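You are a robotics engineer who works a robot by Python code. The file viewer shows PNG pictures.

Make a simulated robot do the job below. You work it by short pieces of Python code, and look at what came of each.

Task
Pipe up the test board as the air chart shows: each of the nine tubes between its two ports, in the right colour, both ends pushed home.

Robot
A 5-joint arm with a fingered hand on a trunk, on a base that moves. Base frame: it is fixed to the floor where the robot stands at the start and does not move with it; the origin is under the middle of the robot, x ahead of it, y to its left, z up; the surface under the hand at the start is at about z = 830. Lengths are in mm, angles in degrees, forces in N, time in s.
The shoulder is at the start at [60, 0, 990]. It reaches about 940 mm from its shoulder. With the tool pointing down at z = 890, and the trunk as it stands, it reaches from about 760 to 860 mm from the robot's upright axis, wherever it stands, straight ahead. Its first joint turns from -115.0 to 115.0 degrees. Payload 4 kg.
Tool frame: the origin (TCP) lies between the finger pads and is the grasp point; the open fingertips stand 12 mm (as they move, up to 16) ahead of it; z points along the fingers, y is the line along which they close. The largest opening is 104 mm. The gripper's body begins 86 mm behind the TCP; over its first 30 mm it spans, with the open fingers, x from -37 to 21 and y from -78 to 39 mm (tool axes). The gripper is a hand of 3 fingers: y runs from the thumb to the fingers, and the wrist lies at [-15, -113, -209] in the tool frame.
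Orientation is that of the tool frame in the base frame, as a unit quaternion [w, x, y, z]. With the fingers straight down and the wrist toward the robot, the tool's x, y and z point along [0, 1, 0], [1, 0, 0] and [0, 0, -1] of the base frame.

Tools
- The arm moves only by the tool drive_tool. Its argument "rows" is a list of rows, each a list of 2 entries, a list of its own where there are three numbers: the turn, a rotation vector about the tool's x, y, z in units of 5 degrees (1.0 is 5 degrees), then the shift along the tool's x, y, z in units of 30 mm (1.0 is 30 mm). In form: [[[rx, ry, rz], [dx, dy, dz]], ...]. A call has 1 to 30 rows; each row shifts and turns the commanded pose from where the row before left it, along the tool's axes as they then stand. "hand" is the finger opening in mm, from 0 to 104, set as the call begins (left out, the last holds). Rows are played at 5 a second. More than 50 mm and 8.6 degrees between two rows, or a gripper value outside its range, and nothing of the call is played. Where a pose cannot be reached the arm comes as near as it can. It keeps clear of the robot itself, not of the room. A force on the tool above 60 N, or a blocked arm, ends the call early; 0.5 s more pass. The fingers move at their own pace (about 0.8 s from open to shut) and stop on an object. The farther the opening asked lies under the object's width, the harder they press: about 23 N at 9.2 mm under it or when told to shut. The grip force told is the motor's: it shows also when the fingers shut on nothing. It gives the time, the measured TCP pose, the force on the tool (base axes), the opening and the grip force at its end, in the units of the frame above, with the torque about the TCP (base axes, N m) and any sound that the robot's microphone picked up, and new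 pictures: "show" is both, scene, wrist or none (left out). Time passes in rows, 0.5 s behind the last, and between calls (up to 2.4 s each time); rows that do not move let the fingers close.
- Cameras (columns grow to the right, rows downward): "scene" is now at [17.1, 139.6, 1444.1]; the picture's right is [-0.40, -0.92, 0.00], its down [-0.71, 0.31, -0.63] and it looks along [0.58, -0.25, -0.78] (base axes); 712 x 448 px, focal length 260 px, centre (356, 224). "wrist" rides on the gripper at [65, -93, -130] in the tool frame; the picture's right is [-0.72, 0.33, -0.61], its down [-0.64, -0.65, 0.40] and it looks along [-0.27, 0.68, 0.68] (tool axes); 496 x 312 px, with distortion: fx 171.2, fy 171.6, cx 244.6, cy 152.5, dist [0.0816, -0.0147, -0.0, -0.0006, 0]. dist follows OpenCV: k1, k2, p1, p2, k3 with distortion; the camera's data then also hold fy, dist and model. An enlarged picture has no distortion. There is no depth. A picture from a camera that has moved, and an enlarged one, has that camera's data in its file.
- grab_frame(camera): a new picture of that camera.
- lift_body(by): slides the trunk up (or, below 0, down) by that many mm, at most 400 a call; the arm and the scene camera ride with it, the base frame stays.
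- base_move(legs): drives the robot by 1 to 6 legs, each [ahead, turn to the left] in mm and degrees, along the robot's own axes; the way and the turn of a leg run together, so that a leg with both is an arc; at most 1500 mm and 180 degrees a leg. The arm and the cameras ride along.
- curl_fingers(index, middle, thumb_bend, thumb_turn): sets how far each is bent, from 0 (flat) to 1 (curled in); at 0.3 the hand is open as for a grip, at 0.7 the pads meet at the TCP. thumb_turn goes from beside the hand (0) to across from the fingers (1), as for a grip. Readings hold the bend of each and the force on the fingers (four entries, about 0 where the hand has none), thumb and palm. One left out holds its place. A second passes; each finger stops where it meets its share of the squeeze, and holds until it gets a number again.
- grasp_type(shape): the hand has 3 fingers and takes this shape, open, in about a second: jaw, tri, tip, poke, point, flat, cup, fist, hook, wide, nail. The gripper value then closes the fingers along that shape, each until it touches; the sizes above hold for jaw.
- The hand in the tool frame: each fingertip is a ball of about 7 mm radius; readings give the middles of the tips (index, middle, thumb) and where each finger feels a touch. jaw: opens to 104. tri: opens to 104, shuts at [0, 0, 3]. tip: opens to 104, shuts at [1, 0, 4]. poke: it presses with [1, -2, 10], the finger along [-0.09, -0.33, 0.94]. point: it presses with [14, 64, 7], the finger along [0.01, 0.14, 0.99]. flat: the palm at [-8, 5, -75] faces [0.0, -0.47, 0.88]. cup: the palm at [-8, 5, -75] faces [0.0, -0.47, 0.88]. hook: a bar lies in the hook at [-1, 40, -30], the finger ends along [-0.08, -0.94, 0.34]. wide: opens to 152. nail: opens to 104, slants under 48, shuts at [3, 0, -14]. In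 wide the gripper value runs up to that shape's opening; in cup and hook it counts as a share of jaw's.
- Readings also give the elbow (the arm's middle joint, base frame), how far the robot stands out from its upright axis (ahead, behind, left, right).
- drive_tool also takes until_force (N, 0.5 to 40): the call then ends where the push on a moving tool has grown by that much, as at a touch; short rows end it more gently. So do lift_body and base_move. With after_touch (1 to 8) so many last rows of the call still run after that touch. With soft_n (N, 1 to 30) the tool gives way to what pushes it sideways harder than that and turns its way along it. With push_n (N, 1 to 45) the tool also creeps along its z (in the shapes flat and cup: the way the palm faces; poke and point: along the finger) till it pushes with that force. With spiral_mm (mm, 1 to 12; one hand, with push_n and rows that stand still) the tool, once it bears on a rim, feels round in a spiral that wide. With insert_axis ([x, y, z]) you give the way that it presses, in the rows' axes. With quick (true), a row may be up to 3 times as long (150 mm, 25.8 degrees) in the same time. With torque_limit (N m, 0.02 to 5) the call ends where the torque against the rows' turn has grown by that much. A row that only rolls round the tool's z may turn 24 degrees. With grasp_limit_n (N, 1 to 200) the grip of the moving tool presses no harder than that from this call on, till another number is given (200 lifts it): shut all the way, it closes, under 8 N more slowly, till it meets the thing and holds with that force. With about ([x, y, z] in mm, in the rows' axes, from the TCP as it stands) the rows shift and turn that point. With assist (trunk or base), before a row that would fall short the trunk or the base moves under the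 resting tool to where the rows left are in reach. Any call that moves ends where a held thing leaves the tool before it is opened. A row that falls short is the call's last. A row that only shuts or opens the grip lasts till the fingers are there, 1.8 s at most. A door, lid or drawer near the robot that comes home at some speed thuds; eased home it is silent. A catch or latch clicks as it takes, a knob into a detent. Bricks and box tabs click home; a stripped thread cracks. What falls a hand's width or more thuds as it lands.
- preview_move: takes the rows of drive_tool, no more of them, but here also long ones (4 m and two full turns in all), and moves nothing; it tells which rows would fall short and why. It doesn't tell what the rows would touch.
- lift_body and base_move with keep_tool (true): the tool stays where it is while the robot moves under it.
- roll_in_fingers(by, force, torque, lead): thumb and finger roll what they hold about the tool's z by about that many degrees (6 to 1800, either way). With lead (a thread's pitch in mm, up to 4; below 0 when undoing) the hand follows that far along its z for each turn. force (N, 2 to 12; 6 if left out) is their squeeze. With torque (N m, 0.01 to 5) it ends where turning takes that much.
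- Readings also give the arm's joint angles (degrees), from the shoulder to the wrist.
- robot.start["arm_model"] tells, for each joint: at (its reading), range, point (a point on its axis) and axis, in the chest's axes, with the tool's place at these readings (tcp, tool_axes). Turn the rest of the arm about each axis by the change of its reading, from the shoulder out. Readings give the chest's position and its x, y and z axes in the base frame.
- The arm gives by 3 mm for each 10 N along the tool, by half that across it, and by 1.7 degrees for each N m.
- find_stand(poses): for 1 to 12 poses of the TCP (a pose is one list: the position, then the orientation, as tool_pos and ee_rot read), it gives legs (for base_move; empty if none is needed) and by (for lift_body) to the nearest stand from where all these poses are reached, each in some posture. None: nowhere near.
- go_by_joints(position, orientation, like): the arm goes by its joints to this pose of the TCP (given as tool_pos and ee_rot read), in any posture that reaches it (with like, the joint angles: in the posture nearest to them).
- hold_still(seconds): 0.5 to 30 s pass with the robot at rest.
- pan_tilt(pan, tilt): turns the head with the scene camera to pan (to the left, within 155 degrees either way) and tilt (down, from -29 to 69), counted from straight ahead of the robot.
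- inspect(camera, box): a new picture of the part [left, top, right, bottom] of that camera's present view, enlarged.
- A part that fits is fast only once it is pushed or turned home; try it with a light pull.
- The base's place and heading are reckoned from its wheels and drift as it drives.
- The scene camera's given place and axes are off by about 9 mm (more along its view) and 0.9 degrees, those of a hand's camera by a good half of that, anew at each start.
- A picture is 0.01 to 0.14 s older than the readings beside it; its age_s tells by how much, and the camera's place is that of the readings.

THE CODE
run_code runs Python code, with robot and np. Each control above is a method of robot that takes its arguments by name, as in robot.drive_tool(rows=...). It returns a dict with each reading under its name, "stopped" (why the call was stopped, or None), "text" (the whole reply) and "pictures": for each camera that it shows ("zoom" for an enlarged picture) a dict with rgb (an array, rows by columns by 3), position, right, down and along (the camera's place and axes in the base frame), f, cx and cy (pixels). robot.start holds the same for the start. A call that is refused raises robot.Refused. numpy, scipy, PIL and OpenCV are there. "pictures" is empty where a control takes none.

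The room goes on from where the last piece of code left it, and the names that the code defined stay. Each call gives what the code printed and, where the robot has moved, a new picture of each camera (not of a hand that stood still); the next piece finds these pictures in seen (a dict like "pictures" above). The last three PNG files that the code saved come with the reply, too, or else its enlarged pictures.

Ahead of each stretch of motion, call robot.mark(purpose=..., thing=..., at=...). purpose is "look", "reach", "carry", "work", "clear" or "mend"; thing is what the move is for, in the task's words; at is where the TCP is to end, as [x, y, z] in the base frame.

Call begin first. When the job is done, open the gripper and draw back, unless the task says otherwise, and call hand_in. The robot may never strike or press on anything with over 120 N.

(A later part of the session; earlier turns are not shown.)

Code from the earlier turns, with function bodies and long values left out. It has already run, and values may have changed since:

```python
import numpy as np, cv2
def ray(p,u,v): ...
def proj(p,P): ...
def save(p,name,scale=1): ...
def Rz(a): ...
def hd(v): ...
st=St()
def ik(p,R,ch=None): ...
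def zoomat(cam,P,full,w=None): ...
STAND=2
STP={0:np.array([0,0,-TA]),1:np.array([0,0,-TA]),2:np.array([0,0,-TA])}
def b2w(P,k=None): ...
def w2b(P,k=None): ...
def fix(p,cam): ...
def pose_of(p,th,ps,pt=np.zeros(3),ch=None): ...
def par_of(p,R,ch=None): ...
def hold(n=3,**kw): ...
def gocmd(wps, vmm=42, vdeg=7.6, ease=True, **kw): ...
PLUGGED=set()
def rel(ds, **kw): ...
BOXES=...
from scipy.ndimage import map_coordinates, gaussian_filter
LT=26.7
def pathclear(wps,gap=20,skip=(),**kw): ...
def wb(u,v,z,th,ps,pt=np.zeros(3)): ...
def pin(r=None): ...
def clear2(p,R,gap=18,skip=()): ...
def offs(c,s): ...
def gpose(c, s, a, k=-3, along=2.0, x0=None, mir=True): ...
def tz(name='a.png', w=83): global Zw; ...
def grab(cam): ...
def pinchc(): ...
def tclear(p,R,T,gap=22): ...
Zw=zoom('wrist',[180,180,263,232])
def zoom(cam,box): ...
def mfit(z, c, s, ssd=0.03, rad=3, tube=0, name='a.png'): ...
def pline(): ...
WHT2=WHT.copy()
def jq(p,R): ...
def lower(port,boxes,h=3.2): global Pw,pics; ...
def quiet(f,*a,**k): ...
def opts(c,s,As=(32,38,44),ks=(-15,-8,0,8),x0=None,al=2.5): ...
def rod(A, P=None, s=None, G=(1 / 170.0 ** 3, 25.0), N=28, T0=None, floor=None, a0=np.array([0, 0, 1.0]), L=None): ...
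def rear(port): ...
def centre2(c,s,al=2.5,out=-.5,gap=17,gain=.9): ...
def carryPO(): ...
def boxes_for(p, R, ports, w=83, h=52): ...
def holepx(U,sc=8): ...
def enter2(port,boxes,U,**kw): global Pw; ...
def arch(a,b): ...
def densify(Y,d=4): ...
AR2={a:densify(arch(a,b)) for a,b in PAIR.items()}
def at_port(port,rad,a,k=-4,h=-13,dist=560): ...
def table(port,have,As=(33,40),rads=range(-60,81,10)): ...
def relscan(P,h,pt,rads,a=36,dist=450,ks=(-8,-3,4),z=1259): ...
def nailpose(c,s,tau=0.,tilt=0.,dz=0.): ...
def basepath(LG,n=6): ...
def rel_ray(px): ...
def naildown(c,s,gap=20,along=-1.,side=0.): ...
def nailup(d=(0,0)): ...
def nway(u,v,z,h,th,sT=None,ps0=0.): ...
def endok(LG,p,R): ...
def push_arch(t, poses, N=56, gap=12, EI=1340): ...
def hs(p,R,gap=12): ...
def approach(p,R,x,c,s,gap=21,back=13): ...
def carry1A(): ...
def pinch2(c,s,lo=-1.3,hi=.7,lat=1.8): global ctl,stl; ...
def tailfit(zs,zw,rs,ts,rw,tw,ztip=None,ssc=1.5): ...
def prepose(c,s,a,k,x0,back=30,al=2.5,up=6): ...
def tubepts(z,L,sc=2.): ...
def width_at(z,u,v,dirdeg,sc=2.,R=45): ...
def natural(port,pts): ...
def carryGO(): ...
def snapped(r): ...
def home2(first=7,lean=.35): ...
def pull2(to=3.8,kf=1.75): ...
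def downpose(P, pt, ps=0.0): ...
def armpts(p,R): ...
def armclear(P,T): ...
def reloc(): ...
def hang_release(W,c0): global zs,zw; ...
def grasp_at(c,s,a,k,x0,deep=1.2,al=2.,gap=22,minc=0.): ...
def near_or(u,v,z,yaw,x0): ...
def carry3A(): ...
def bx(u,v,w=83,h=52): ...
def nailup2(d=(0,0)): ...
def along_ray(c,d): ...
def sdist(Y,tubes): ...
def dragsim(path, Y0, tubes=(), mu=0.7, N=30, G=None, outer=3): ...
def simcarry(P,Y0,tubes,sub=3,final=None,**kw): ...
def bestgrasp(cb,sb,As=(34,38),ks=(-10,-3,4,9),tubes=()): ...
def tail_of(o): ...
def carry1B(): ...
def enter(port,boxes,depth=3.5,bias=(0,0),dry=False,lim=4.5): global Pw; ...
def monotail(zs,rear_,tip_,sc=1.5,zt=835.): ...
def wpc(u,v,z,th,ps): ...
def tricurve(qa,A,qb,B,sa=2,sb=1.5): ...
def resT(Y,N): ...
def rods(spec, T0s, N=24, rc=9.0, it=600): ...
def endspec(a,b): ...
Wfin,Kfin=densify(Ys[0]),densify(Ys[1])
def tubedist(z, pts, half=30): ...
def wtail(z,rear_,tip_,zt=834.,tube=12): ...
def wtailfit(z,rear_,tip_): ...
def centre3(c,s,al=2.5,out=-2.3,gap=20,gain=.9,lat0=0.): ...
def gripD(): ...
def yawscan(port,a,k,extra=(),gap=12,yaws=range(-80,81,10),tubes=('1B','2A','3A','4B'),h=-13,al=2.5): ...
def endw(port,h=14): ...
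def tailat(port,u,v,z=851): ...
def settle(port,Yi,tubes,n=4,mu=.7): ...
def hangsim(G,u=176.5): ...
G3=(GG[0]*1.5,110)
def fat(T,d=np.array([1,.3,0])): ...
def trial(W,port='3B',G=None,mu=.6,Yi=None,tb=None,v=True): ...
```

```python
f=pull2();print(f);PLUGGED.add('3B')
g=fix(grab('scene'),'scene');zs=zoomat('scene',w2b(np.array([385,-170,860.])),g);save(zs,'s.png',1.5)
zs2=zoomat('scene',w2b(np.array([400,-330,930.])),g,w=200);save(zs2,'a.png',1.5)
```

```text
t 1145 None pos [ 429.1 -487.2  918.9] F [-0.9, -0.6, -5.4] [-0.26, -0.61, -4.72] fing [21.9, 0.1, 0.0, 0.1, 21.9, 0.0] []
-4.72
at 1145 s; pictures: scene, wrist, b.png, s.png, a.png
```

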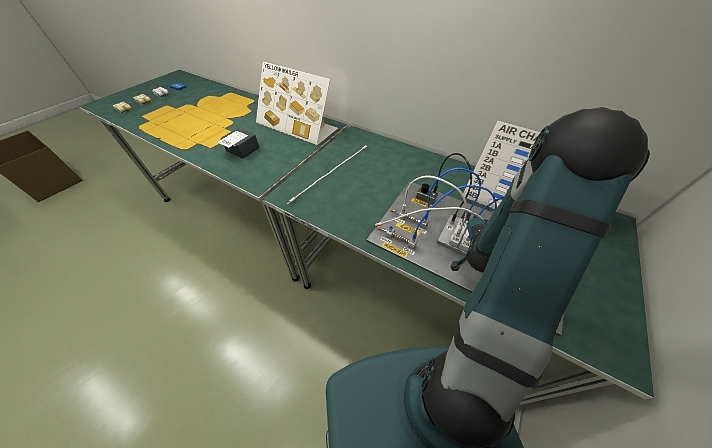

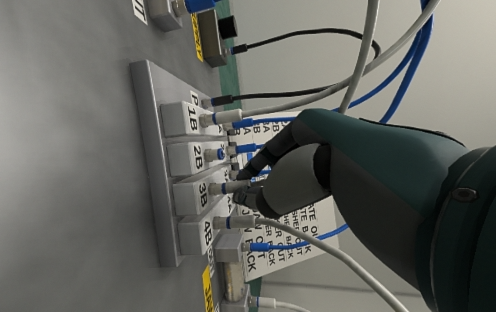

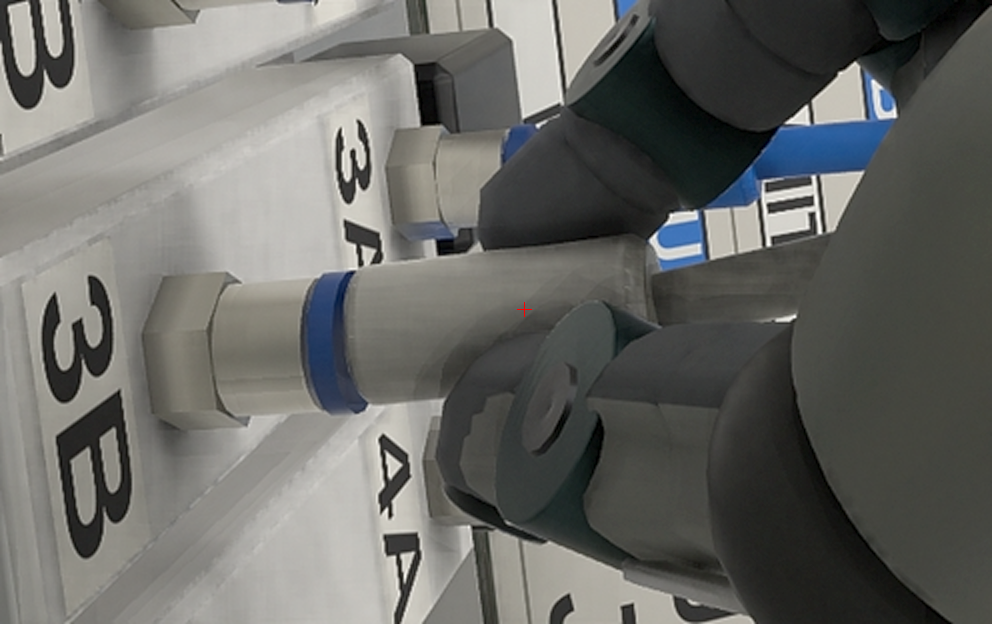

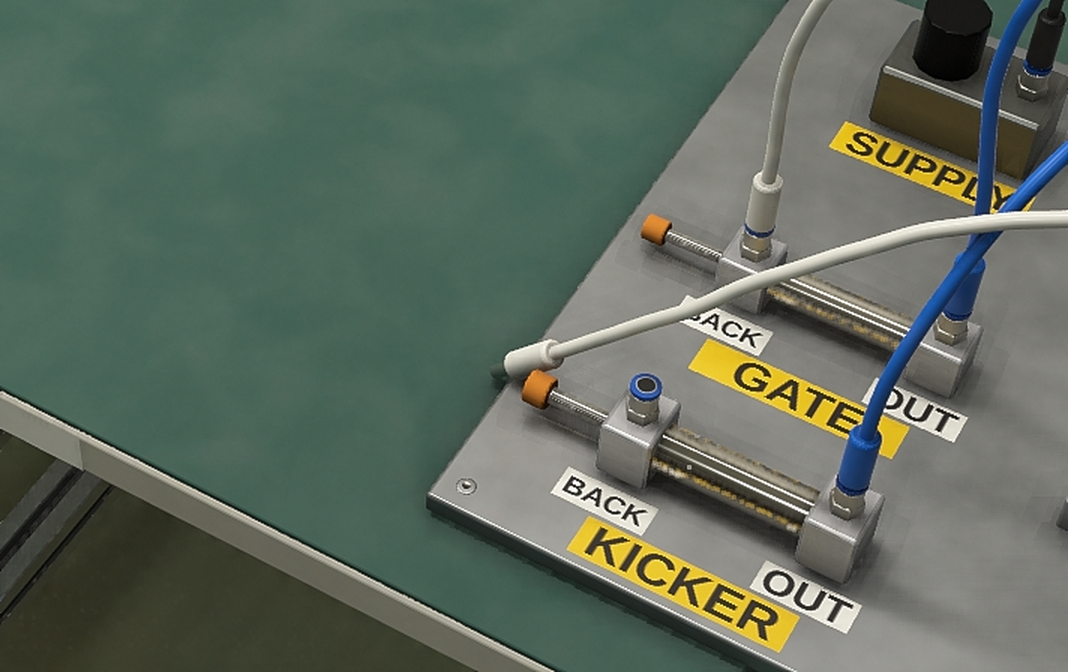

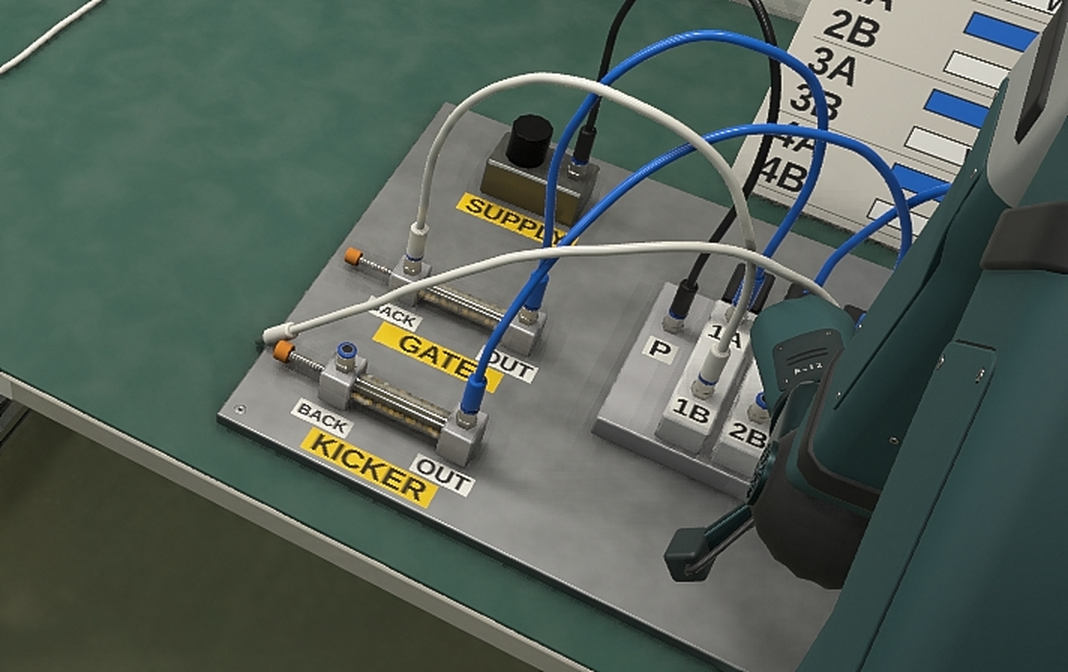

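```python
ct_,st_=monotail(zs,(548,353),(494,374));cb=b2w(ct_);sb=Rz(STP[STAND][2])@st_
print(b2w(ct_+LT*st_))
opts(ct_,st_,As=(30,36,42),ks=(-12,-4,4,12))
```

```text
cost 28 n [61] c [ 367.33 -156.08  855.65] hd 78 pitch -55 sd [0.48 0.22 0.41] [1.1 0.4] 
[ 376.72 -169.93  855.65] hd 81 pitch -55 rad 39
[ 379.17 -154.9   833.71]
30 -12 [117. 115.] (True, [4, 66, 59, 82, 115]) (-3.2, -0.8, [2.0, 32.0, -15.0])
30 -12 [10. -8.] (True, [2, 59, 124, -83, -8]) (-8.0, -8.5, [0.0, -21.0, -13.0])
30 -4 [ 18. -10.] (True, [2, 54, 125, -71, -10]) (-8.0, -8.5, [0.0, -21.0, -13.0])
30 -4 [109. 107.] (True, [4, 60, 70, 69, 107]) (-0.8, 1.6, [-10.0, 30.0, -32.0])
30 4 [ 25. -13.] (True, [2, 49, 124, -58, -13]) (-8.0, -7.6, [0.0, -21.0, -13.0])
30 4 [101.  96.] (True, [5, 55, 79, 57, 96]) (-0.5, 5.0, [-10.0, 30.0, -32.0])
30 12 [ 33. -15.] (True, [2, 46, 122, -45, -15]) (-7.9, -4.1, [0.0, -21.0, -13.0])
30 12 [93. 82.] (True, [5, 52, 86, 45, 82]) (-1.5, 4.2, [2.0, 32.0, -15.0])
36 -12 [  6. -15.] (True, [2, 61, 123, -88, -15]) (-8.0, -8.5, [0.0, -21.0, -13.0])
36 -12 [120. 110.] (True, [4, 70, 52, 88, 110]) (-2.6, 2.0, [2.0, 32.0, -15.0])
36 -4 [ 13. -19.] (True, [1, 56, 125, -77, -19]) (-8.0, -8.5, [0.0, -21.0, -13.0])
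36 -4 [113. 102.] (True, [5, 63, 63, 76, 102]) (-0.4, 5.0, [-10.0, 30.0, -32.0])
36 4 [ 21. -22.] (True, [1, 52, 125, -66, -22]) (-8.0, -8.5, [0.0, -21.0, -13.0])
36 4 [105.  92.] (True, [5, 59, 72, 65, 92]) (-0.5, 4.7, [2.0, 32.0, -15.0])
36 12 [ 27. -26.] (True, [1, 48, 124, -54, -26]) (-8.0, -6.1, [0.0, -21.0, -13.0])
36 12 [98. 79.] (True, [5, 55, 79, 54, 79]) (-1.3, 3.4, [2.0, 32.0, -15.0])
42 -12 [  2. -22.] (True, [1, 64, 122, -94, -22]) (-8.0, -8.5, [0.0, -21.0, -13.0])
42 -12 [124. 106.] (True, [5, 75, 43, 96, 106]) (-2.2, 4.5, [2.0, 32.0, -15.0])
42 -4 [  9. -26.] (True, [1, 59, 124, -84, -26]) (-8.0, -8.5, [0.0, -21.0, -13.0])
42 -4 [117.  98.] (True, [5, 68, 55, 84, 98]) (-0.2, 6.7, [2.0, 32.0, -15.0])
42 4 [ 16. -31.] (True, [1, 55, 125, -74, -31]) (-8.0, -8.7, [0.0, -23.0, -18.0])
42 4 [110.  88.] (True, [5, 63, 64, 73, 88]) (-0.5, 4.0, [2.0, 32.0, -15.0])
42 12 [ 22. -36.] (True, [0, 51, 125, -64, -36]) (-8.0, -8.0, [0.0, -21.0, -13.0])
42 12 [104.  77.] (True, [5, 59, 71, 63, 77]) (-1.6, 2.4, [2.0, 32.0, -15.0])
at 1145 s; pictures: d.png
```

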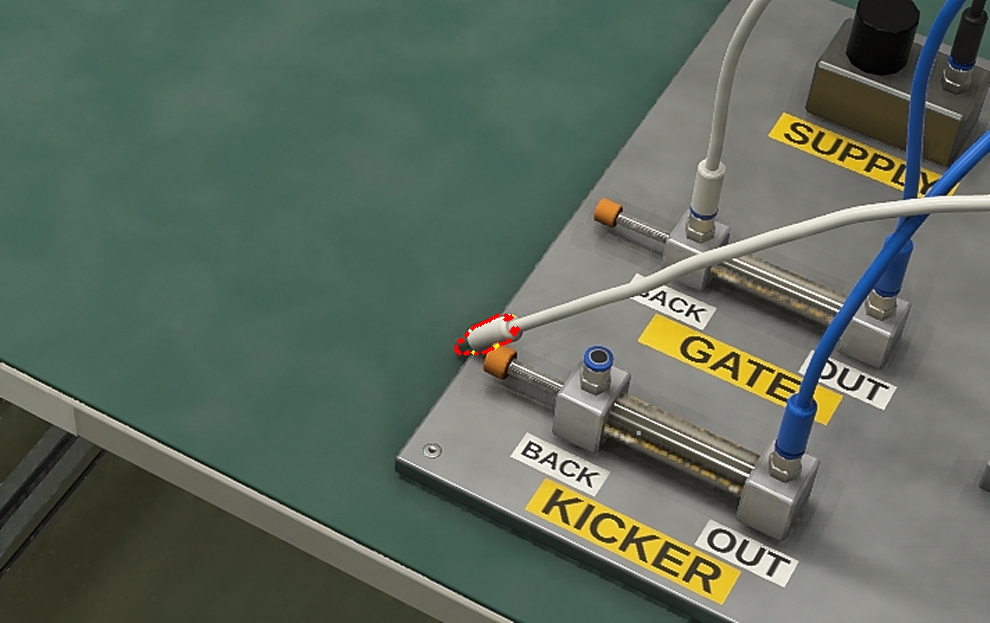

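```python
for u in (284,312,326):
  for v in (-200,-230,-260):
    top=(841 if u>302 else 832)
    Y,T,M=rod(rear('3B'),np.array([u,v,top+23.]),G=G3);sb_=T[-1];zc=top+3*np.sqrt(1-sb_[2]**2)-LT*sb_[2]
    print((u,v),'tip',(np.array([u,v,zc])+LT*sb_).round(),'hd %.0f pitch %.0f'%(hd(sb_),np.degrees(np.arcsin(sb_[2]))),'3A gap %.0f'%np.linalg.norm(Y[:,None]-AR2['3A'][None],axis=2).min(),bestgrasp([u,v,zc],sb_,As=(36,),ks=(-8,-3,4))[:3])
print(BOXES)
```

```text
(284, -200) tip [ 275. -184.  834.] hd 120 pitch -47 3A gap 20 [(9.4, 36, -8, [39.0, 10.0], []), (8.0, 36, -3, [46.0, 10.0], []), (4.4, 36, 4, [59.0, 14.0], [])]
(284, -230) tip [ 276. -218.  834.] hd 122 pitch -58 3A gap 30 [(12.7, 36, -3, [42.0, -6.0], []), (11.8, 36, -8, [37.0, -5.0], []), (10.5, 36, 4, [50.0, -7.0], [])]
(284, -260) tip [ 278. -252.  833.] hd 125 pitch -68 3A gap 41 [(14.9, 36, -3, [41.0, -20.0], []), (14.3, 36, -8, [36.0, -18.0], []), (13.2, 36, 4, [47.0, -23.0], [])]
(312, -200) tip [ 305. -185.  843.] hd 115 pitch -52 3A gap 7 [(14.3, 36, 4, [48.0, 1.0], []), (11.3, 36, -3, [40.0, 1.0], []), (9.5, 36, -8, [34.0, 1.0], [])]
(312, -230) tip [ 306. -219.  842.] hd 118 pitch -63 3A gap 17 [(16.0, 36, 4, [45.0, -16.0], []), (13.9, 36, -3, [38.0, -14.0], []), (12.4, 36, -8, [34.0, -12.0], [])]
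(312, -260) tip [ 308. -254.  842.] hd 121 pitch -74 3A gap 27 [(18.7, 36, 4, [44.0, -31.0], []), (16.6, 36, -3, [38.0, -27.0], []), (15.1, 36, -8, [34.0, -25.0], [])]
(326, -200) tip [ 320. -186.  843.] hd 113 pitch -55 3A gap 1 [(11.1, 36, -3, [37.0, -3.0], []), (10.0, 36, 4, [45.0, -4.0], []), (9.5, 36, -8, [32.0, -2.0], [])]
(326, -230) tip [ 321. -220.  842.] hd 115 pitch -66 3A gap 10 [(6.9, 36, -8, [32.0, -16.0], []), (6.6, 36, -3, [37.0, -18.0], []), (6.2, 36, 4, [43.0, -20.0], [])]
(326, -260) tip [ 323. -254.  842.] hd 118 pitch -76 3A gap 20 [(8.5, 36, 4, [43.0, -35.0], []), (8.4, 36, -3, [37.0, -31.0], []), (8.2, 36, -8, [33.0, -28.0], [])]
[([595, -303, 841], [632, -228, 872]), ([602, -266, 841], [630, -238, 899]), ([415, -565, 841], [590, -368, 857]), ([425, -558, 841], [590, -412, 880]), ([545, -558, 841], [592, -412, 886]), ([458, -320, 841], [484, -210, 863]), ([463, -215, 841], [478, -165, 859]), ([349, -322, 841], [378, -210, 867]), ([355, -215, 841], [372, -165, 862]), ([535, -740, 841], [573, -612, 880]), ([545, -790, 841], [563, -740, 868]), ([360, -745, 841], [392, -618, 868]), ([367, -790, 841], [384, -745, 862]), ([775, -850, 832], [900, -385, 1100]), ([950, -1100, 0], [1100, 2000, 2000])]
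at 1145 s; pictures: none, as the robot has not moved
```

```python
Y3,_,_=rod(rear('3B'),cb,sb,G=G3);Y3=densify(Y3);print(Y3[::len(Y3)//12].round())
q=fix(zs2,'scene');im=cv2.resize(zs2['rgb'],None,fx=1.5,fy=1.5,interpolation=cv2.INTER_CUBIC)
for T_,col in ((Y3,(255,0,0)),(Wfin,(0,255,0)),(Kfin,(255,255,0))):
    for P_ in T_[::max(1,len(T_)//25)]: cv2.circle(im,tuple((np.array(proj(q,w2b(P_)))*1.5).astype(int).tolist()),3,col,-1)
save(im,'a.png')
th0,ps0=par_of(st.p,st.R);B0=b2w(st.p);print(B0,th0,ps0)
W=[wb(*(B0+[-17,12,8]),th0,ps0),wb(*(B0+[-58,14,26]),th0+2,ps0+3),wb(345,-420,965,34,-32),wb(315,-320,975,42,-15),wb(330,-250,965,50,0)]
st.cmd=None;P=pathclear(W,20,skip=('3B',),vmm=30)
for k,T_ in (('1B',densify(Wfin)),('3B',Y3[12:]),('3A',densify(Kfin)),('4B',densify(WHT2))): print(k,[tclear(a,b,T_,20)[0] for a,b in P])
```

```text
[[ 455. -502.  926.]
 [ 452. -496.  961.]
 [ 444. -477.  991.]
 [ 433. -450. 1011.]
 [ 421. -418. 1021.]
 [ 409. -384. 1022.]
 [ 398. -351. 1014.]
 [ 389. -319. 1000.]
 [ 381. -289.  982.]
 [ 376. -261.  960.]
 [ 373. -234.  935.]
 [ 373. -210.  909.]
 [ 374. -188.  881.]]
[ 452.8  -498.05  918.9 ] 28.368441162372477 -40.64088142999483
n 13 all ok False qmin [  7.  11.   0. 132.   0. -53. -41.] qmax [ 35.  33.   0. 152.   0. -11.  -0.]
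[18.6, 31.6, 51.3, 64.3, 77.9, 93.3, 78.1, 66.6, 60.5, 60.5, 65.0, 71.4, 70.3]
1B [7, 16, 36, 50, 65, 78, 87, 90, 90, 85, 75, 66, 61]
3B [0, 12, 28, 36, 38, 37, 37, 38, 38, 36, 29, 24, 23]
3A [63, 82, 88, 82, 70, 53, 37, 31, 30, 35, 48, 57, 62]
4B [37, 56, 72, 100, 128, 156, 183, 209, 235, 260, 277, 282, 285]
at 1145 s; pictures: a.png
```

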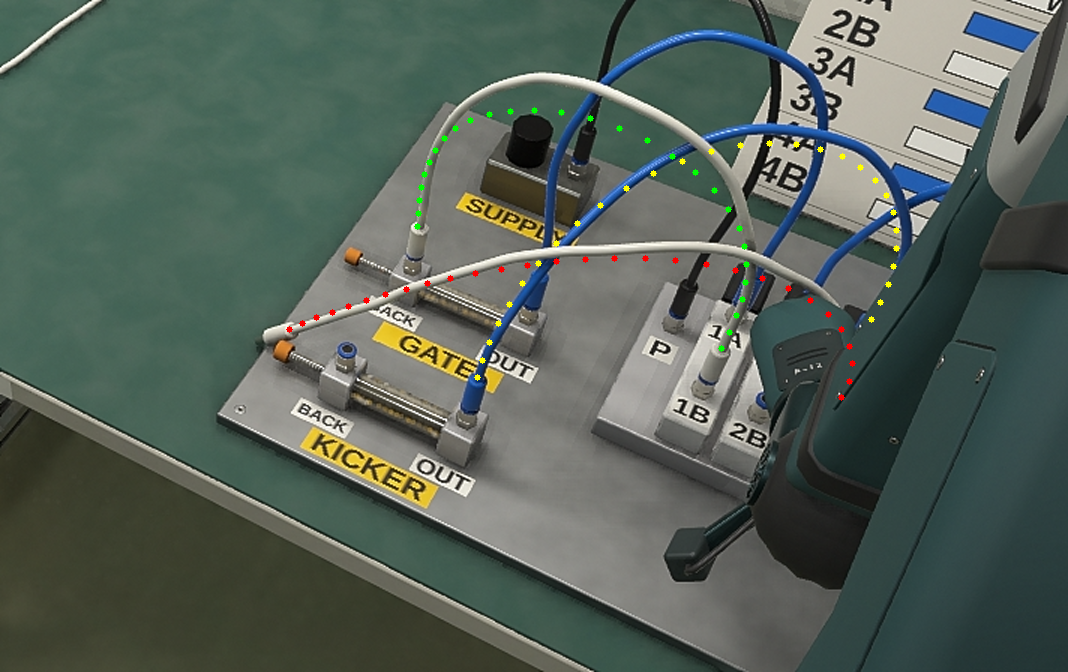

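```python
for th in (30,45,60,75): print(th,[jq(*pose_of(w2b(np.array(P_,float)),th,ps))[1][2] for P_,ps in (((395,-484,945),-38),((345,-420,965),-32),((315,-320,975),-15))])
i_=np.argmin(abs(Y3[:,1]+222));Pt=Y3[i_];sT_=Y3[i_+2]-Y3[i_-2];sT_/=np.linalg.norm(sT_);print(Pt,hd(sT_),np.degrees(np.arcsin(sT_[2])),np.linalg.norm(Pt-cb))
opts(w2b(Pt),Rz(-STP[STAND][2])@sT_,As=(36,50,65),ks=(-4,10,20),al=0)
```

```text
30 [146, 153, 152]
45 [139, 146, 144]
60 [129, 135, 134]
75 [116, 124, 122]
[ 372.73 -220.66  920.83] 91.23003144742506 -47.558560187193095 82.69570750312955
36 -4 [21. -2.] (True, [7, 39, 135, -62, -2]) (16.5, 31.1, [0.0, -21.0, -13.0])
36 -4 [108.  85.] (True, [9, 49, 79, 69, 85]) (18.1, 35.3, [2.0, 32.0, -15.0])
36 10 [90. 59.] (True, [10, 41, 94, 45, 59]) (19.0, 38.6, [2.0, 32.0, -15.0])
36 10 [39. -1.] (True, [7, 31, 129, -32, -1]) (20.9, 37.9, [0.0, -21.0, -13.0])
36 20 [59. 11.] (True, [8, 31, 116, 2, 11]) (27.7, 44.7, [0.0, -21.0, -13.0])
36 20 [67. 22.] (True, [8, 33, 110, 14, 22]) (25.9, 46.8, [3.0, 41.0, -31.0])
50 -4 [  8. -20.] (True, [5, 48, 135, -85, -20]) (15.5, 25.9, [0.0, -21.0, -13.0])
50 -4 [120.  78.] (True, [10, 61, 61, 89, 78]) (18.5, 33.5, [2.0, 32.0, -15.0])
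50 10 [ 20. -27.] (True, [5, 39, 135, -64, -27]) (18.8, 31.6, [0.0, -21.0, -13.0])
50 10 [107.  60.] (True, [10, 52, 75, 70, 60]) (17.1, 33.2, [5.0, 38.0, -56.0])
50 20 [ 29. -33.] (True, [4, 34, 133, -49, -33]) (21.7, 35.2, [0.0, -21.0, -13.0])
50 20 [97. 43.] (True, [9, 47, 82, 58, 43]) (17.8, 27.9, [4.0, 39.0, -47.0])
65 -4 [ -7. -36.] (True, [4, 60, 131, -107, -36]) (17.2, 20.5, [0.0, -21.0, -13.0])
65 10 [  4. -45.] (True, [3, 52, 134, -92, -45]) (20.7, 25.9, [0.0, -21.0, -13.0])
65 10 [123.  56.] (True, [10, 68, 50, 96, 56]) (16.8, 17.4, [6.0, 35.0, -72.0])
65 20 [ 10. -52.] (True, [3, 47, 135, -82, -52]) (23.2, 29.4, [0.0, -21.0, -13.0])
65 20 [115.  44.] (True, [9, 62, 59, 85, 44]) (15.9, 14.4, [5.0, 36.0, -64.0])
at 1145 s; pictures: none, as the robot has not moved
```

```python
W=[wb(*(B0+[-17,12,8]),th0+1,ps0),wb(*(B0+[-56,14,27]),th0+9,ps0+3),wb(345,-420,968,48,-32),wb(308,-320,972,50,-17),wb(318,-240,950,46,-3)]
st.cmd=None;P=pathclear(W,20,skip=('3B',),vmm=30)
for k,T_ in (('1B',densify(Wfin)),('3B',Y3[12:]),('3A',densify(Kfin))): print(k,[tclear(a,b,T_,20)[0] for a,b in P])
if all(ik(*a)[2] for a in P):
    robot.mark(purpose='clear',thing='white tube plug in 3B',at=W[1][:3].round().tolist())
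    rel([[0,0,-2],[0,0,0]],hand=20,grasp_limit_n=11)
    robot.mark(purpose='reach',thing='free end of the white 3B tube',at=w2b(Pt).round().tolist())
    r=gocmd(W,vmm=30)
    g=fix(grab('scene'),'scene');zs=zoomat('scene',w2b(np.array([370,-200,880.])),g);save(zs,'s.png',1.5)
    gw=grab('wrist');zw=zoom('wrist',[130,110,330,236]);save(zw,'a.png',2)
```

```text
n 13 all ok True qmin [  5.  10.   0. 136.   0. -52. -41.] qmax [ 35.  33.   0. 144.   0. -13.  -3.]
[18.6, 31.9, 50.6, 63.5, 79.0, 87.6, 72.0, 63.2, 59.2, 61.5, 68.4, 65.4, 59.9]
1B [6, 15, 32, 45, 57, 67, 78, 86, 89, 88, 86, 84, 83]
3B [0, 8, 22, 28, 30, 32, 34, 37, 40, 41, 37, 33, 32]
3A [64, 78, 79, 70, 57, 44, 30, 29, 35, 45, 60, 70, 75]
t 1147 None pos [ 429.8 -486.9  918.3] F [0.4, -0.2, -1.0] None fing [0.0, 0.0, 0.0, 0.0, 0.1, 0.0] []
t 1150 stop None pos [ 306.8 -220.6  948.5] err [ 1.18  2.94 -1.5 ] rot err 0.4 F [0.4, -0.2, -0.9] gap 22.1 grip 0.0
at 1150 s; pictures: scene, wrist, s.png, a.png
```

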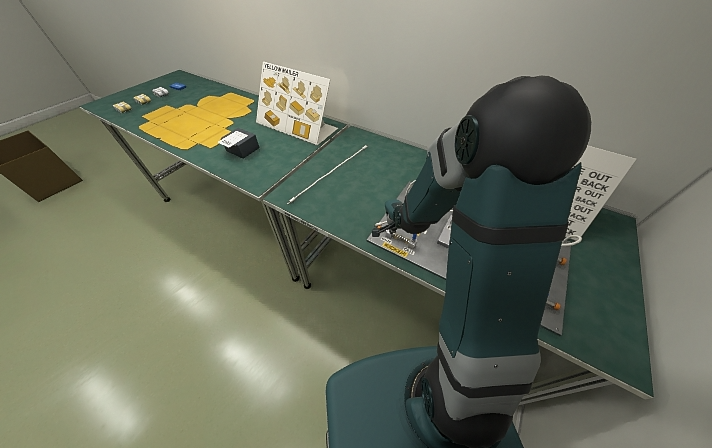

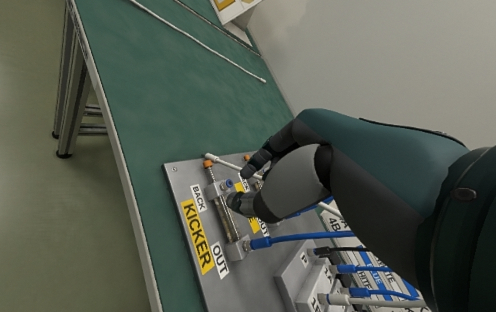

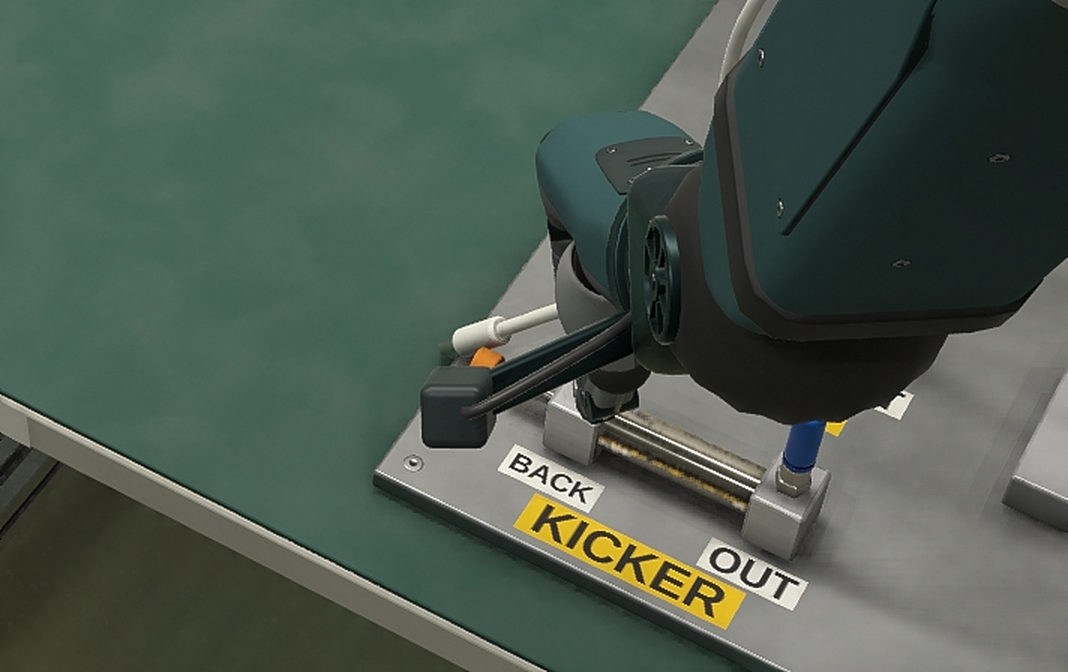

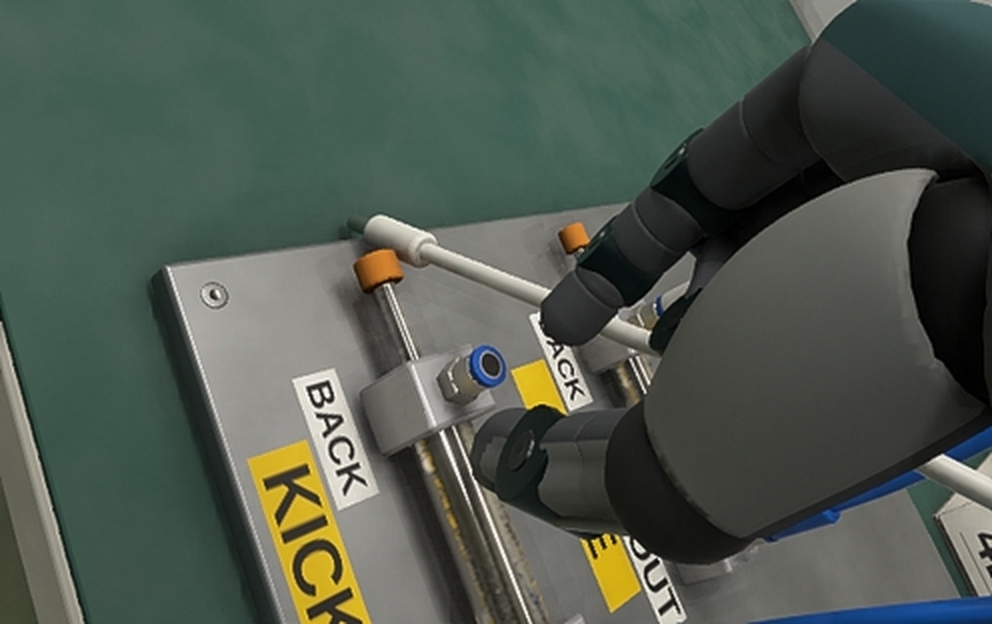

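```python
ct_,st_=tailfit(zs,zw,(498,329),(442,352),(428,251),(349,222),ztip=832)
TC=tricurve(fix(zw,'wrist'),[(440,256),(490,276),(540,296),(612,327),(648,343),(945,466),(985,490)],fix(zs2,'scene'),[(295,328),(350,309),(400,292),(450,275),(500,260),(550,252),(600,249),(650,247),(700,247)])
```

```text
fit cost 1.4
cost 26 n [38, 59] c [ 370.02 -156.62  853.82] hd 89 pitch -48 sd [0.41 0.21 0.39] [1.1 0.5] 
[ 379.43 -170.35  853.82] hd 92 pitch -48 rad 39 dist 560
[ 384. -180.  862.] 0.1
[ 383. -196.  881.] 0.1
[ 382. -210.  898.] 0.0
[ 386. -228.  915.] 0.0
[ 390. -236.  921.] 0.1
[ 383. -289.  986.] 0.0
[ 394. -298.  987.] 0.0
at 1150 s; pictures: d.png
```

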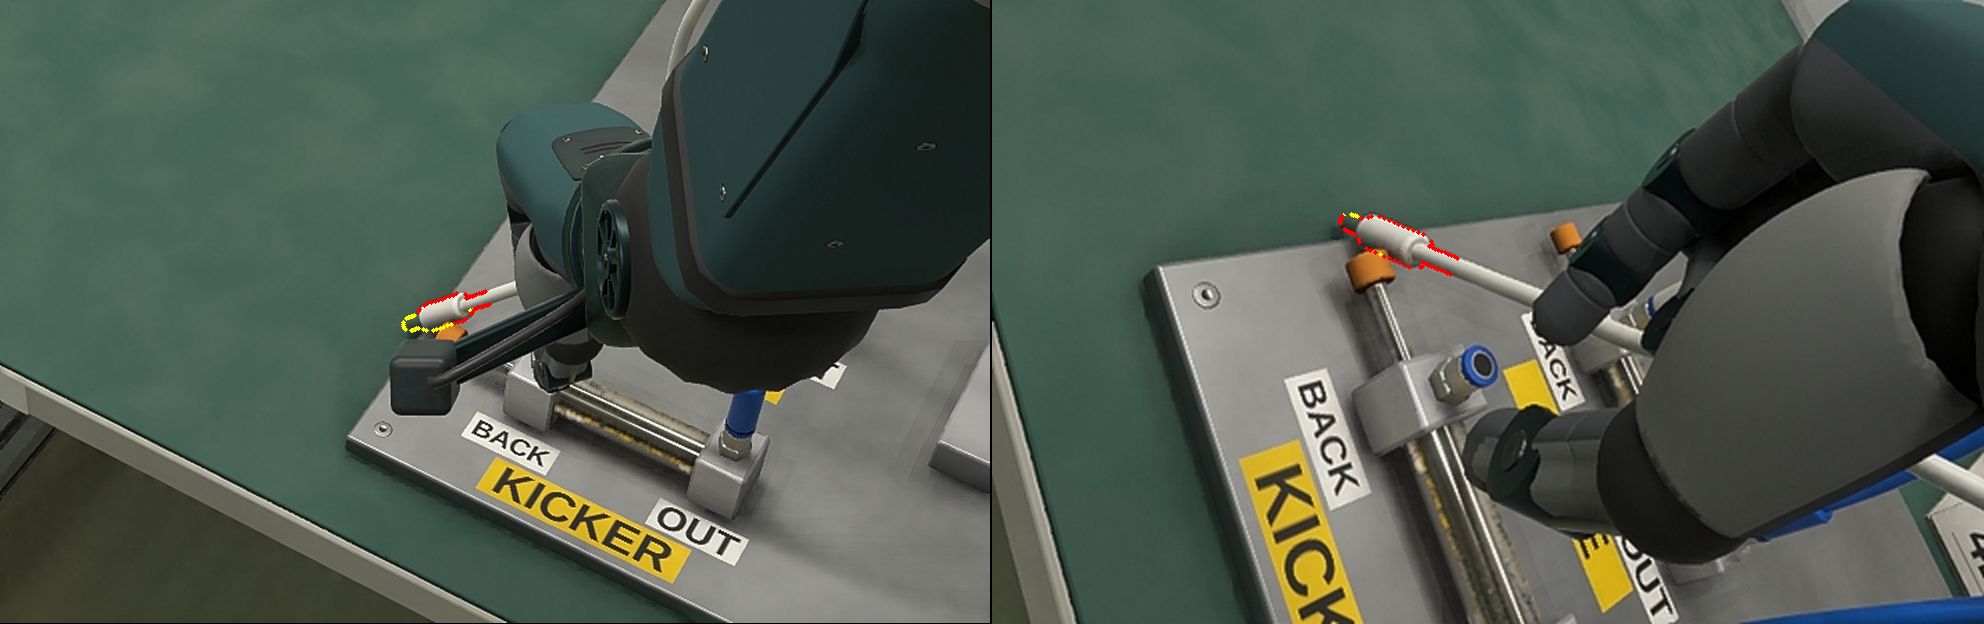

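```python
cb=b2w(ct_);sb=Rz(STP[STAND][2])@st_;q=fix(zw,'wrist');PP=[]
for a in [(490,276),(540,296),(612,327),(648,343)]:
    o_,d=ray(q,a[0]/2,a[1]/2);ob=b2w(o_);db=Rz(STP[STAND][2])@d;t=(379.5-ob[0])/db[0];PP.append(ob+db*t);print(PP[-1].round(1),np.linalg.norm(PP[-1]-cb).round())
Pt=PP[2]*.6+PP[3]*.4;sT_=PP[1]-PP[3];sT_/=np.linalg.norm(sT_);print(Pt,hd(sT_),np.degrees(np.arcsin(sT_[2])))
cT=w2b(Pt);sTb=Rz(-STP[STAND][2])@sT_
for a,k in ((36,8),(36,13),(42,14),(32,10)):
    (p,R,x),=gpose(cT,sTb,a,k,0,x0=(40,0));print(a,k,x.round(),jq(p,R),clear2(p,R,22),tclear(p,R,densify(Kfin),22))
```

```text
[ 379.5 -196.8  884.5] 40.0
[ 379.5 -210.3  900.1] 61.0
[ 379.5 -228.2  919.9] 88.0
[ 379.5 -236.5  928.9] 100.0
[ 379.5  -231.56  923.52] 90.0 -47.610025204109455
36 8 [36. -1.] (True, [8, 31, 130, -36, -1]) (24.5, 40.9, [0.0, -24.0, -13.0]) (45, [-9.0, -25.0, -113.0])
36 13 [43.  0.] (True, [8, 30, 127, -23, 0]) (26.9, 43.6, [0.0, -24.0, -13.0]) (45, [-9.0, -25.0, -113.0])
42 14 [ 35. -15.] (True, [7, 32, 131, -38, -15]) (26.5, 41.1, [0.0, -24.0, -13.0]) (47, [0.0, -32.0, -34.0])
32 10 [46. 10.] (True, [9, 30, 126, -20, 10]) (26.9, 44.1, [0.0, -24.0, -13.0]) (38, [-9.0, -25.0, -113.0])
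at 1150 s; pictures: none, as the robot has not moved
```

```python
Pt=PP[1]+(PP[2]-PP[1])*.7;cT=w2b(Pt)
(p,R,x),=gpose(cT,sTb,35,8,0,x0=(40,0));n_=np.cross(R[:,1],sTb);n_/=np.linalg.norm(n_);n_*=np.sign(n_@R[:,2]);print(Pt,x,clear2(p,R,24),Rz(STP[STAND][2])@n_,Rz(STP[STAND][2])@R[:,1])
Y3=densify(np.array([cb+LT*sb,cb,*PP,[384,-262,955],[386,-292,985]]))
W=[np.r_[p-n_*22,x],np.r_[p+n_*1,x]];P=pathclear(W,24,vmm=18,vdeg=4);print([tclear(a,b,Y3,24)[0] for a,b in P])
```

```text
[ 379.5  -222.85  913.99] [36.62  0.04] (12.7, 29.5, [0.0, -25.0, -13.0]) [ 0.58 -0.6  -0.55] [0.81 0.52 0.28]
n 7 all ok True qmin [  4.  22.   0. 129.   0. -36.  -3.] qmax [  8.  33.   0. 135.   0. -22.   0.]
[57.0, 53.5, 46.1, 32.7, 20.8, 14.5, 12.2]
[38, 33, 28, 23, 13, 8, 8]
at 1150 s; pictures: none, as the robot has not moved
```

```python
r=gocmd(W,vmm=18,vdeg=4,hand=24);tz('b.png');print(b2w(pinchc()),st.r['finger forces'])
zw=zoom('wrist',[150,135,300,229]);save(zw,'a.png',2)
g=fix(grab('scene'),'scene');zs=zoomat('scene',w2b(np.array([370,-200,880.])),g);save(zs,'s.png',1.5)
```

```text
t 1152 stop None pos [ 369.5 -209.3  916.7] err [ 1.11  1.08 -0.29] rot err 0.3 F [0.5, -0.2, -0.1] gap 25.2 grip 0.0
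[ 380.81 -222.56  913.44] [0.0, 0.1, 0.1, 0.0, 0.1, 0.1]
at 1152 s; pictures: scene, wrist, b.png, a.png, s.png
```

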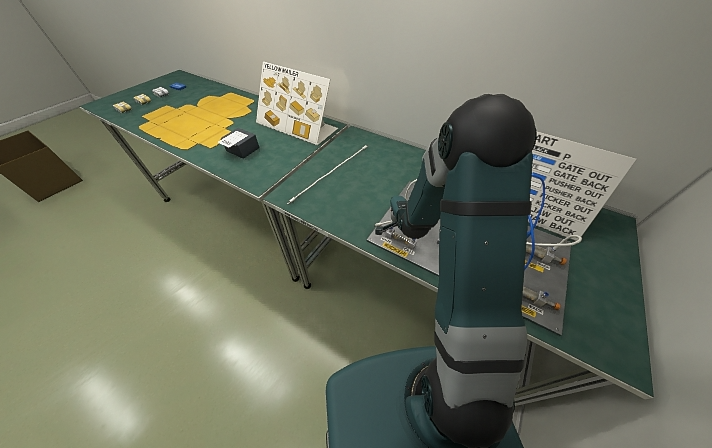

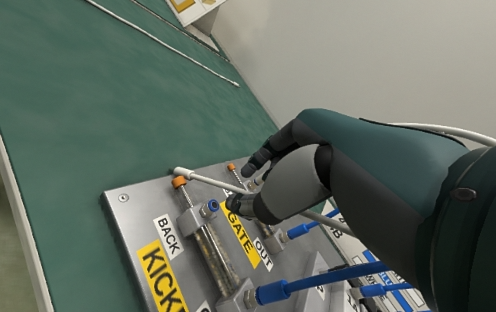

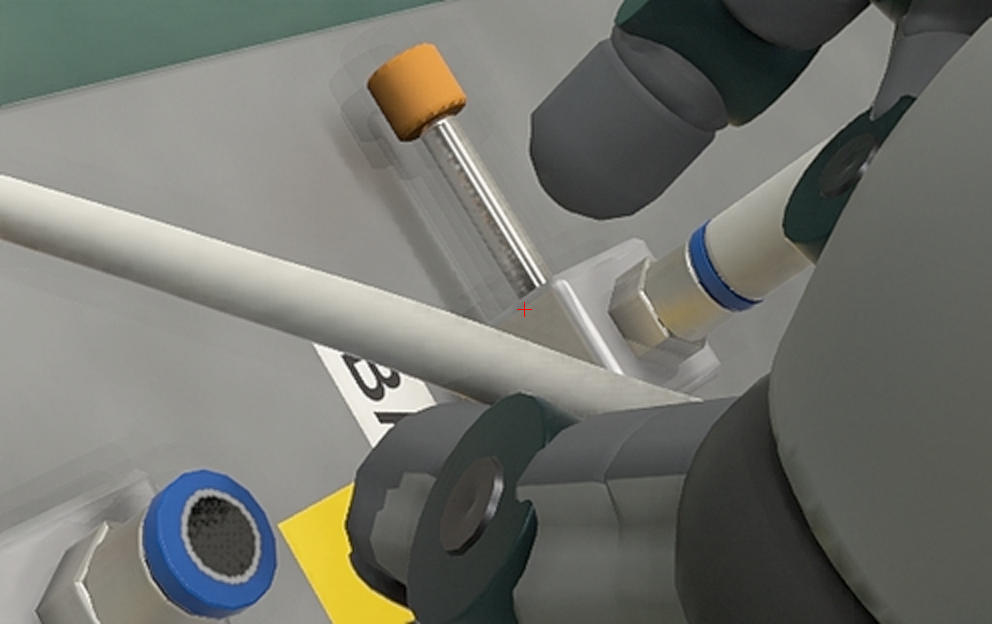

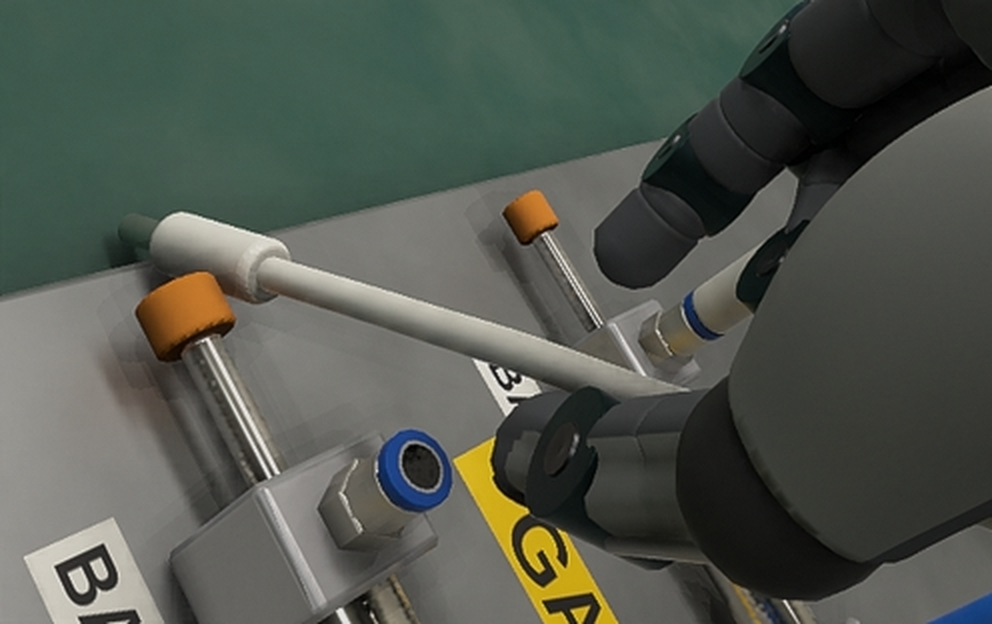

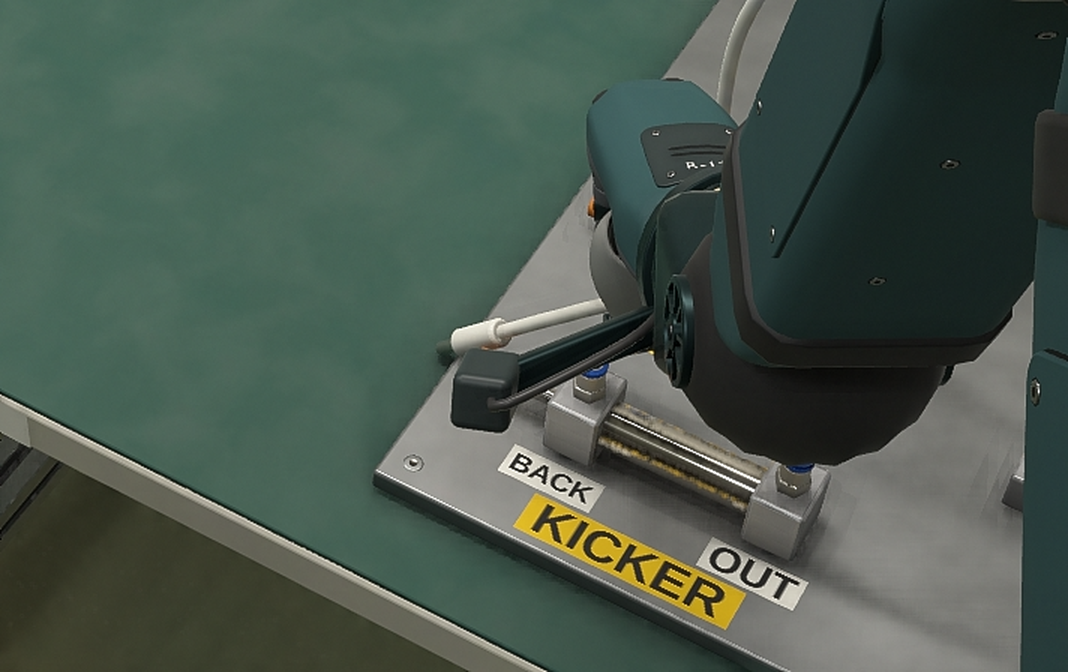

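```python
def plane(q,a,b,sc):
    o,d1=ray(q,a[0]/sc,a[1]/sc);_,d2=ray(q,b[0]/sc,b[1]/sc);n=np.cross(d1,d2);n/=np.linalg.norm(n);return n,o
def tubeedges(z,xs,y0,sl):
    im=z['rgb'].astype(float).mean(2);out=[]
    for x in xs:
        yc=y0+sl*(x-xs[0]);ys=np.arange(yc-30,yc+30,.25);g=np.abs(np.gradient(map_coordinates(gaussian_filter(im,.7),[ys,np.full(len(ys),x)],order=1)))
        a=ys[:110][np.argmax(g[:110])];b=ys[130:][np.argmax(g[130:])];out.append((x,a,b))
    return np.array(out)
E=tubeedges(Zw,np.arange(20,200,20.),108,.325);print(E*2)
q=fix(Zw,'wrist');n1,o1=plane(q,(200,272),(480,361),2);n2,o2=plane(fix(zs,'scene'),(510,327),(598,307),1.5)
d_=np.cross(n1,n2);print('angle',np.degrees(np.arcsin(np.linalg.norm(d_))));d_/=np.linalg.norm(d_);d_*=np.sign(d_@sTb)
X=np.linalg.solve(np.array([n1,n2,d_]),[n1@o1,n2@o2,d_@pinchc()]);print(b2w(X),d_);offs(X,d_)
dist=(X-q['position'])@q['along'];print('6 mm there is',6*q['f']/dist*2,'px')
```

```text
[[ 40.  185.  251.5]
 [ 80.  196.5 262.5]
 [120.  208.5 276.5]
 [160.  221.  290.5]
 [200.  232.5 303. ]
 [240.  247.  316.5]
 [280.  258.5 330.5]
 [320.  270.5 344.5]
 [360.  282.5 360.5]]
angle 7.148736359279661
[ 380.55 -227.26  909.77] [ 0.26  0.58 -0.77]
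outward 4.6 along -0.0 toward index -3.7 skew 16 a,k [23. 16.]
6 mm there is 70.362101226094 px
at 1152 s; pictures: none, as the robot has not moved
```

```python
d,n_=quiet(offs,X,sTb);u=np.cross(sTb,n_);u*=np.sign(u@pline());lat=(X-pinchc())@u
mv=(d+.8)*n_+lat*.9*u;print(mv,clear2(st.p+mv,st.R,18))
rel([mv/2,mv/2,[0,0,0],[0,0,0]],hand=17);tz('b.png');print(b2w(pinchc()))
```

```text
[ 0.3  -4.74 -4.31] (9.4, 25.6, [0.0, -22.0, -13.0])
t 1153 None pos [ 369.4 -213.9  911.8] F [-0.4, -0.2, -0.4] [-0.07, 0.01, 0.19] fing [0.0, 0.0, 0.0, 0.0, 0.1, 0.1] []
[ 381.04 -227.23  908.44]
at 1153 s; pictures: scene, wrist, b.png
```

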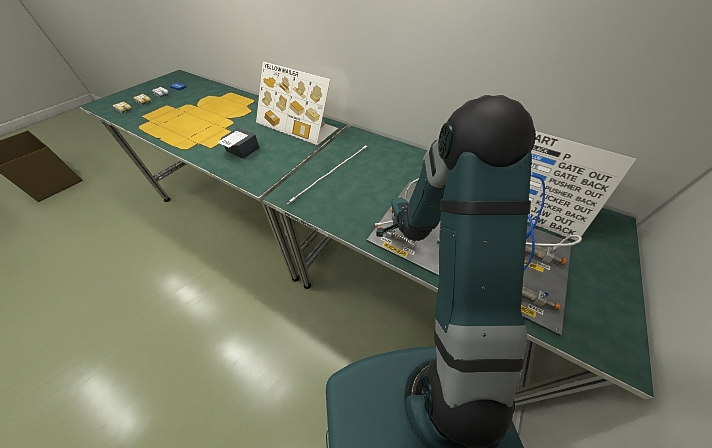

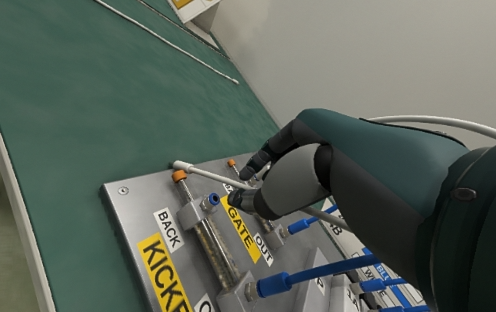

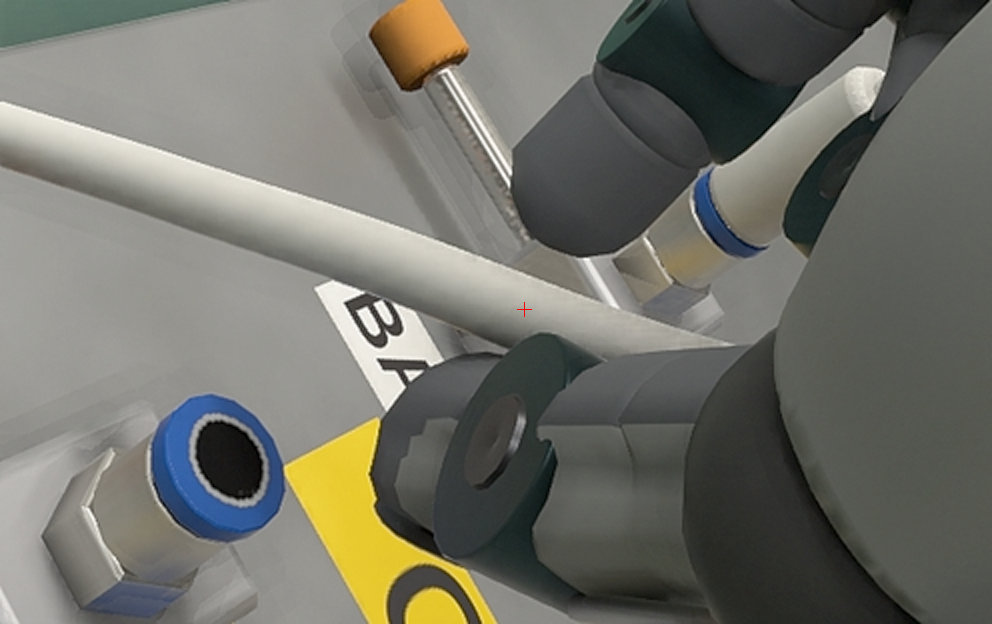

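```python
hold(4,hand=0,grasp_limit_n=8);pin();tz('b.png')
zw=zoom('wrist',[150,135,233,187]);c,s=mfit(zw,ct_,st_,ssd=.15,tube=20,name='a.png');print(b2w(c),hd(s)+STP[STAND][2],np.degrees(np.arcsin(s[2])),st.R.T@(c-st.p))
```

```text
t 1155 None gap 0.1 grip 8.3 [0.1, 0.0, 0.0, 0.0, 0.0, 0.0] [[2.1, 3.1, 2.6], [-9.0, -1.9, -49.3], [-0.5, -4.1, 2.3]] None [-0.04, 0.04, -0.2]
no pinch [[2.1, 3.1, 2.6], [-0.5, -4.1, 2.3]] None [0.1, 0.0, 0.0, 0.0, 0.0, 0.0]
cost 8 n [57] c [ 365.08 -155.36  855.75] hd 87 pitch -48 sd [0.76 0.37 0.84] [1.  0.3] 
score 121
outward -10.1 along 77.8 toward index 29.0 skew 20 a,k [34.  8.]
[ 374.44 -169.3   855.75] 89.64577147083568 -48.469425630718646 [52.87  8.71 60.87]
at 1155 s; pictures: scene, wrist, b.png, a.png
```

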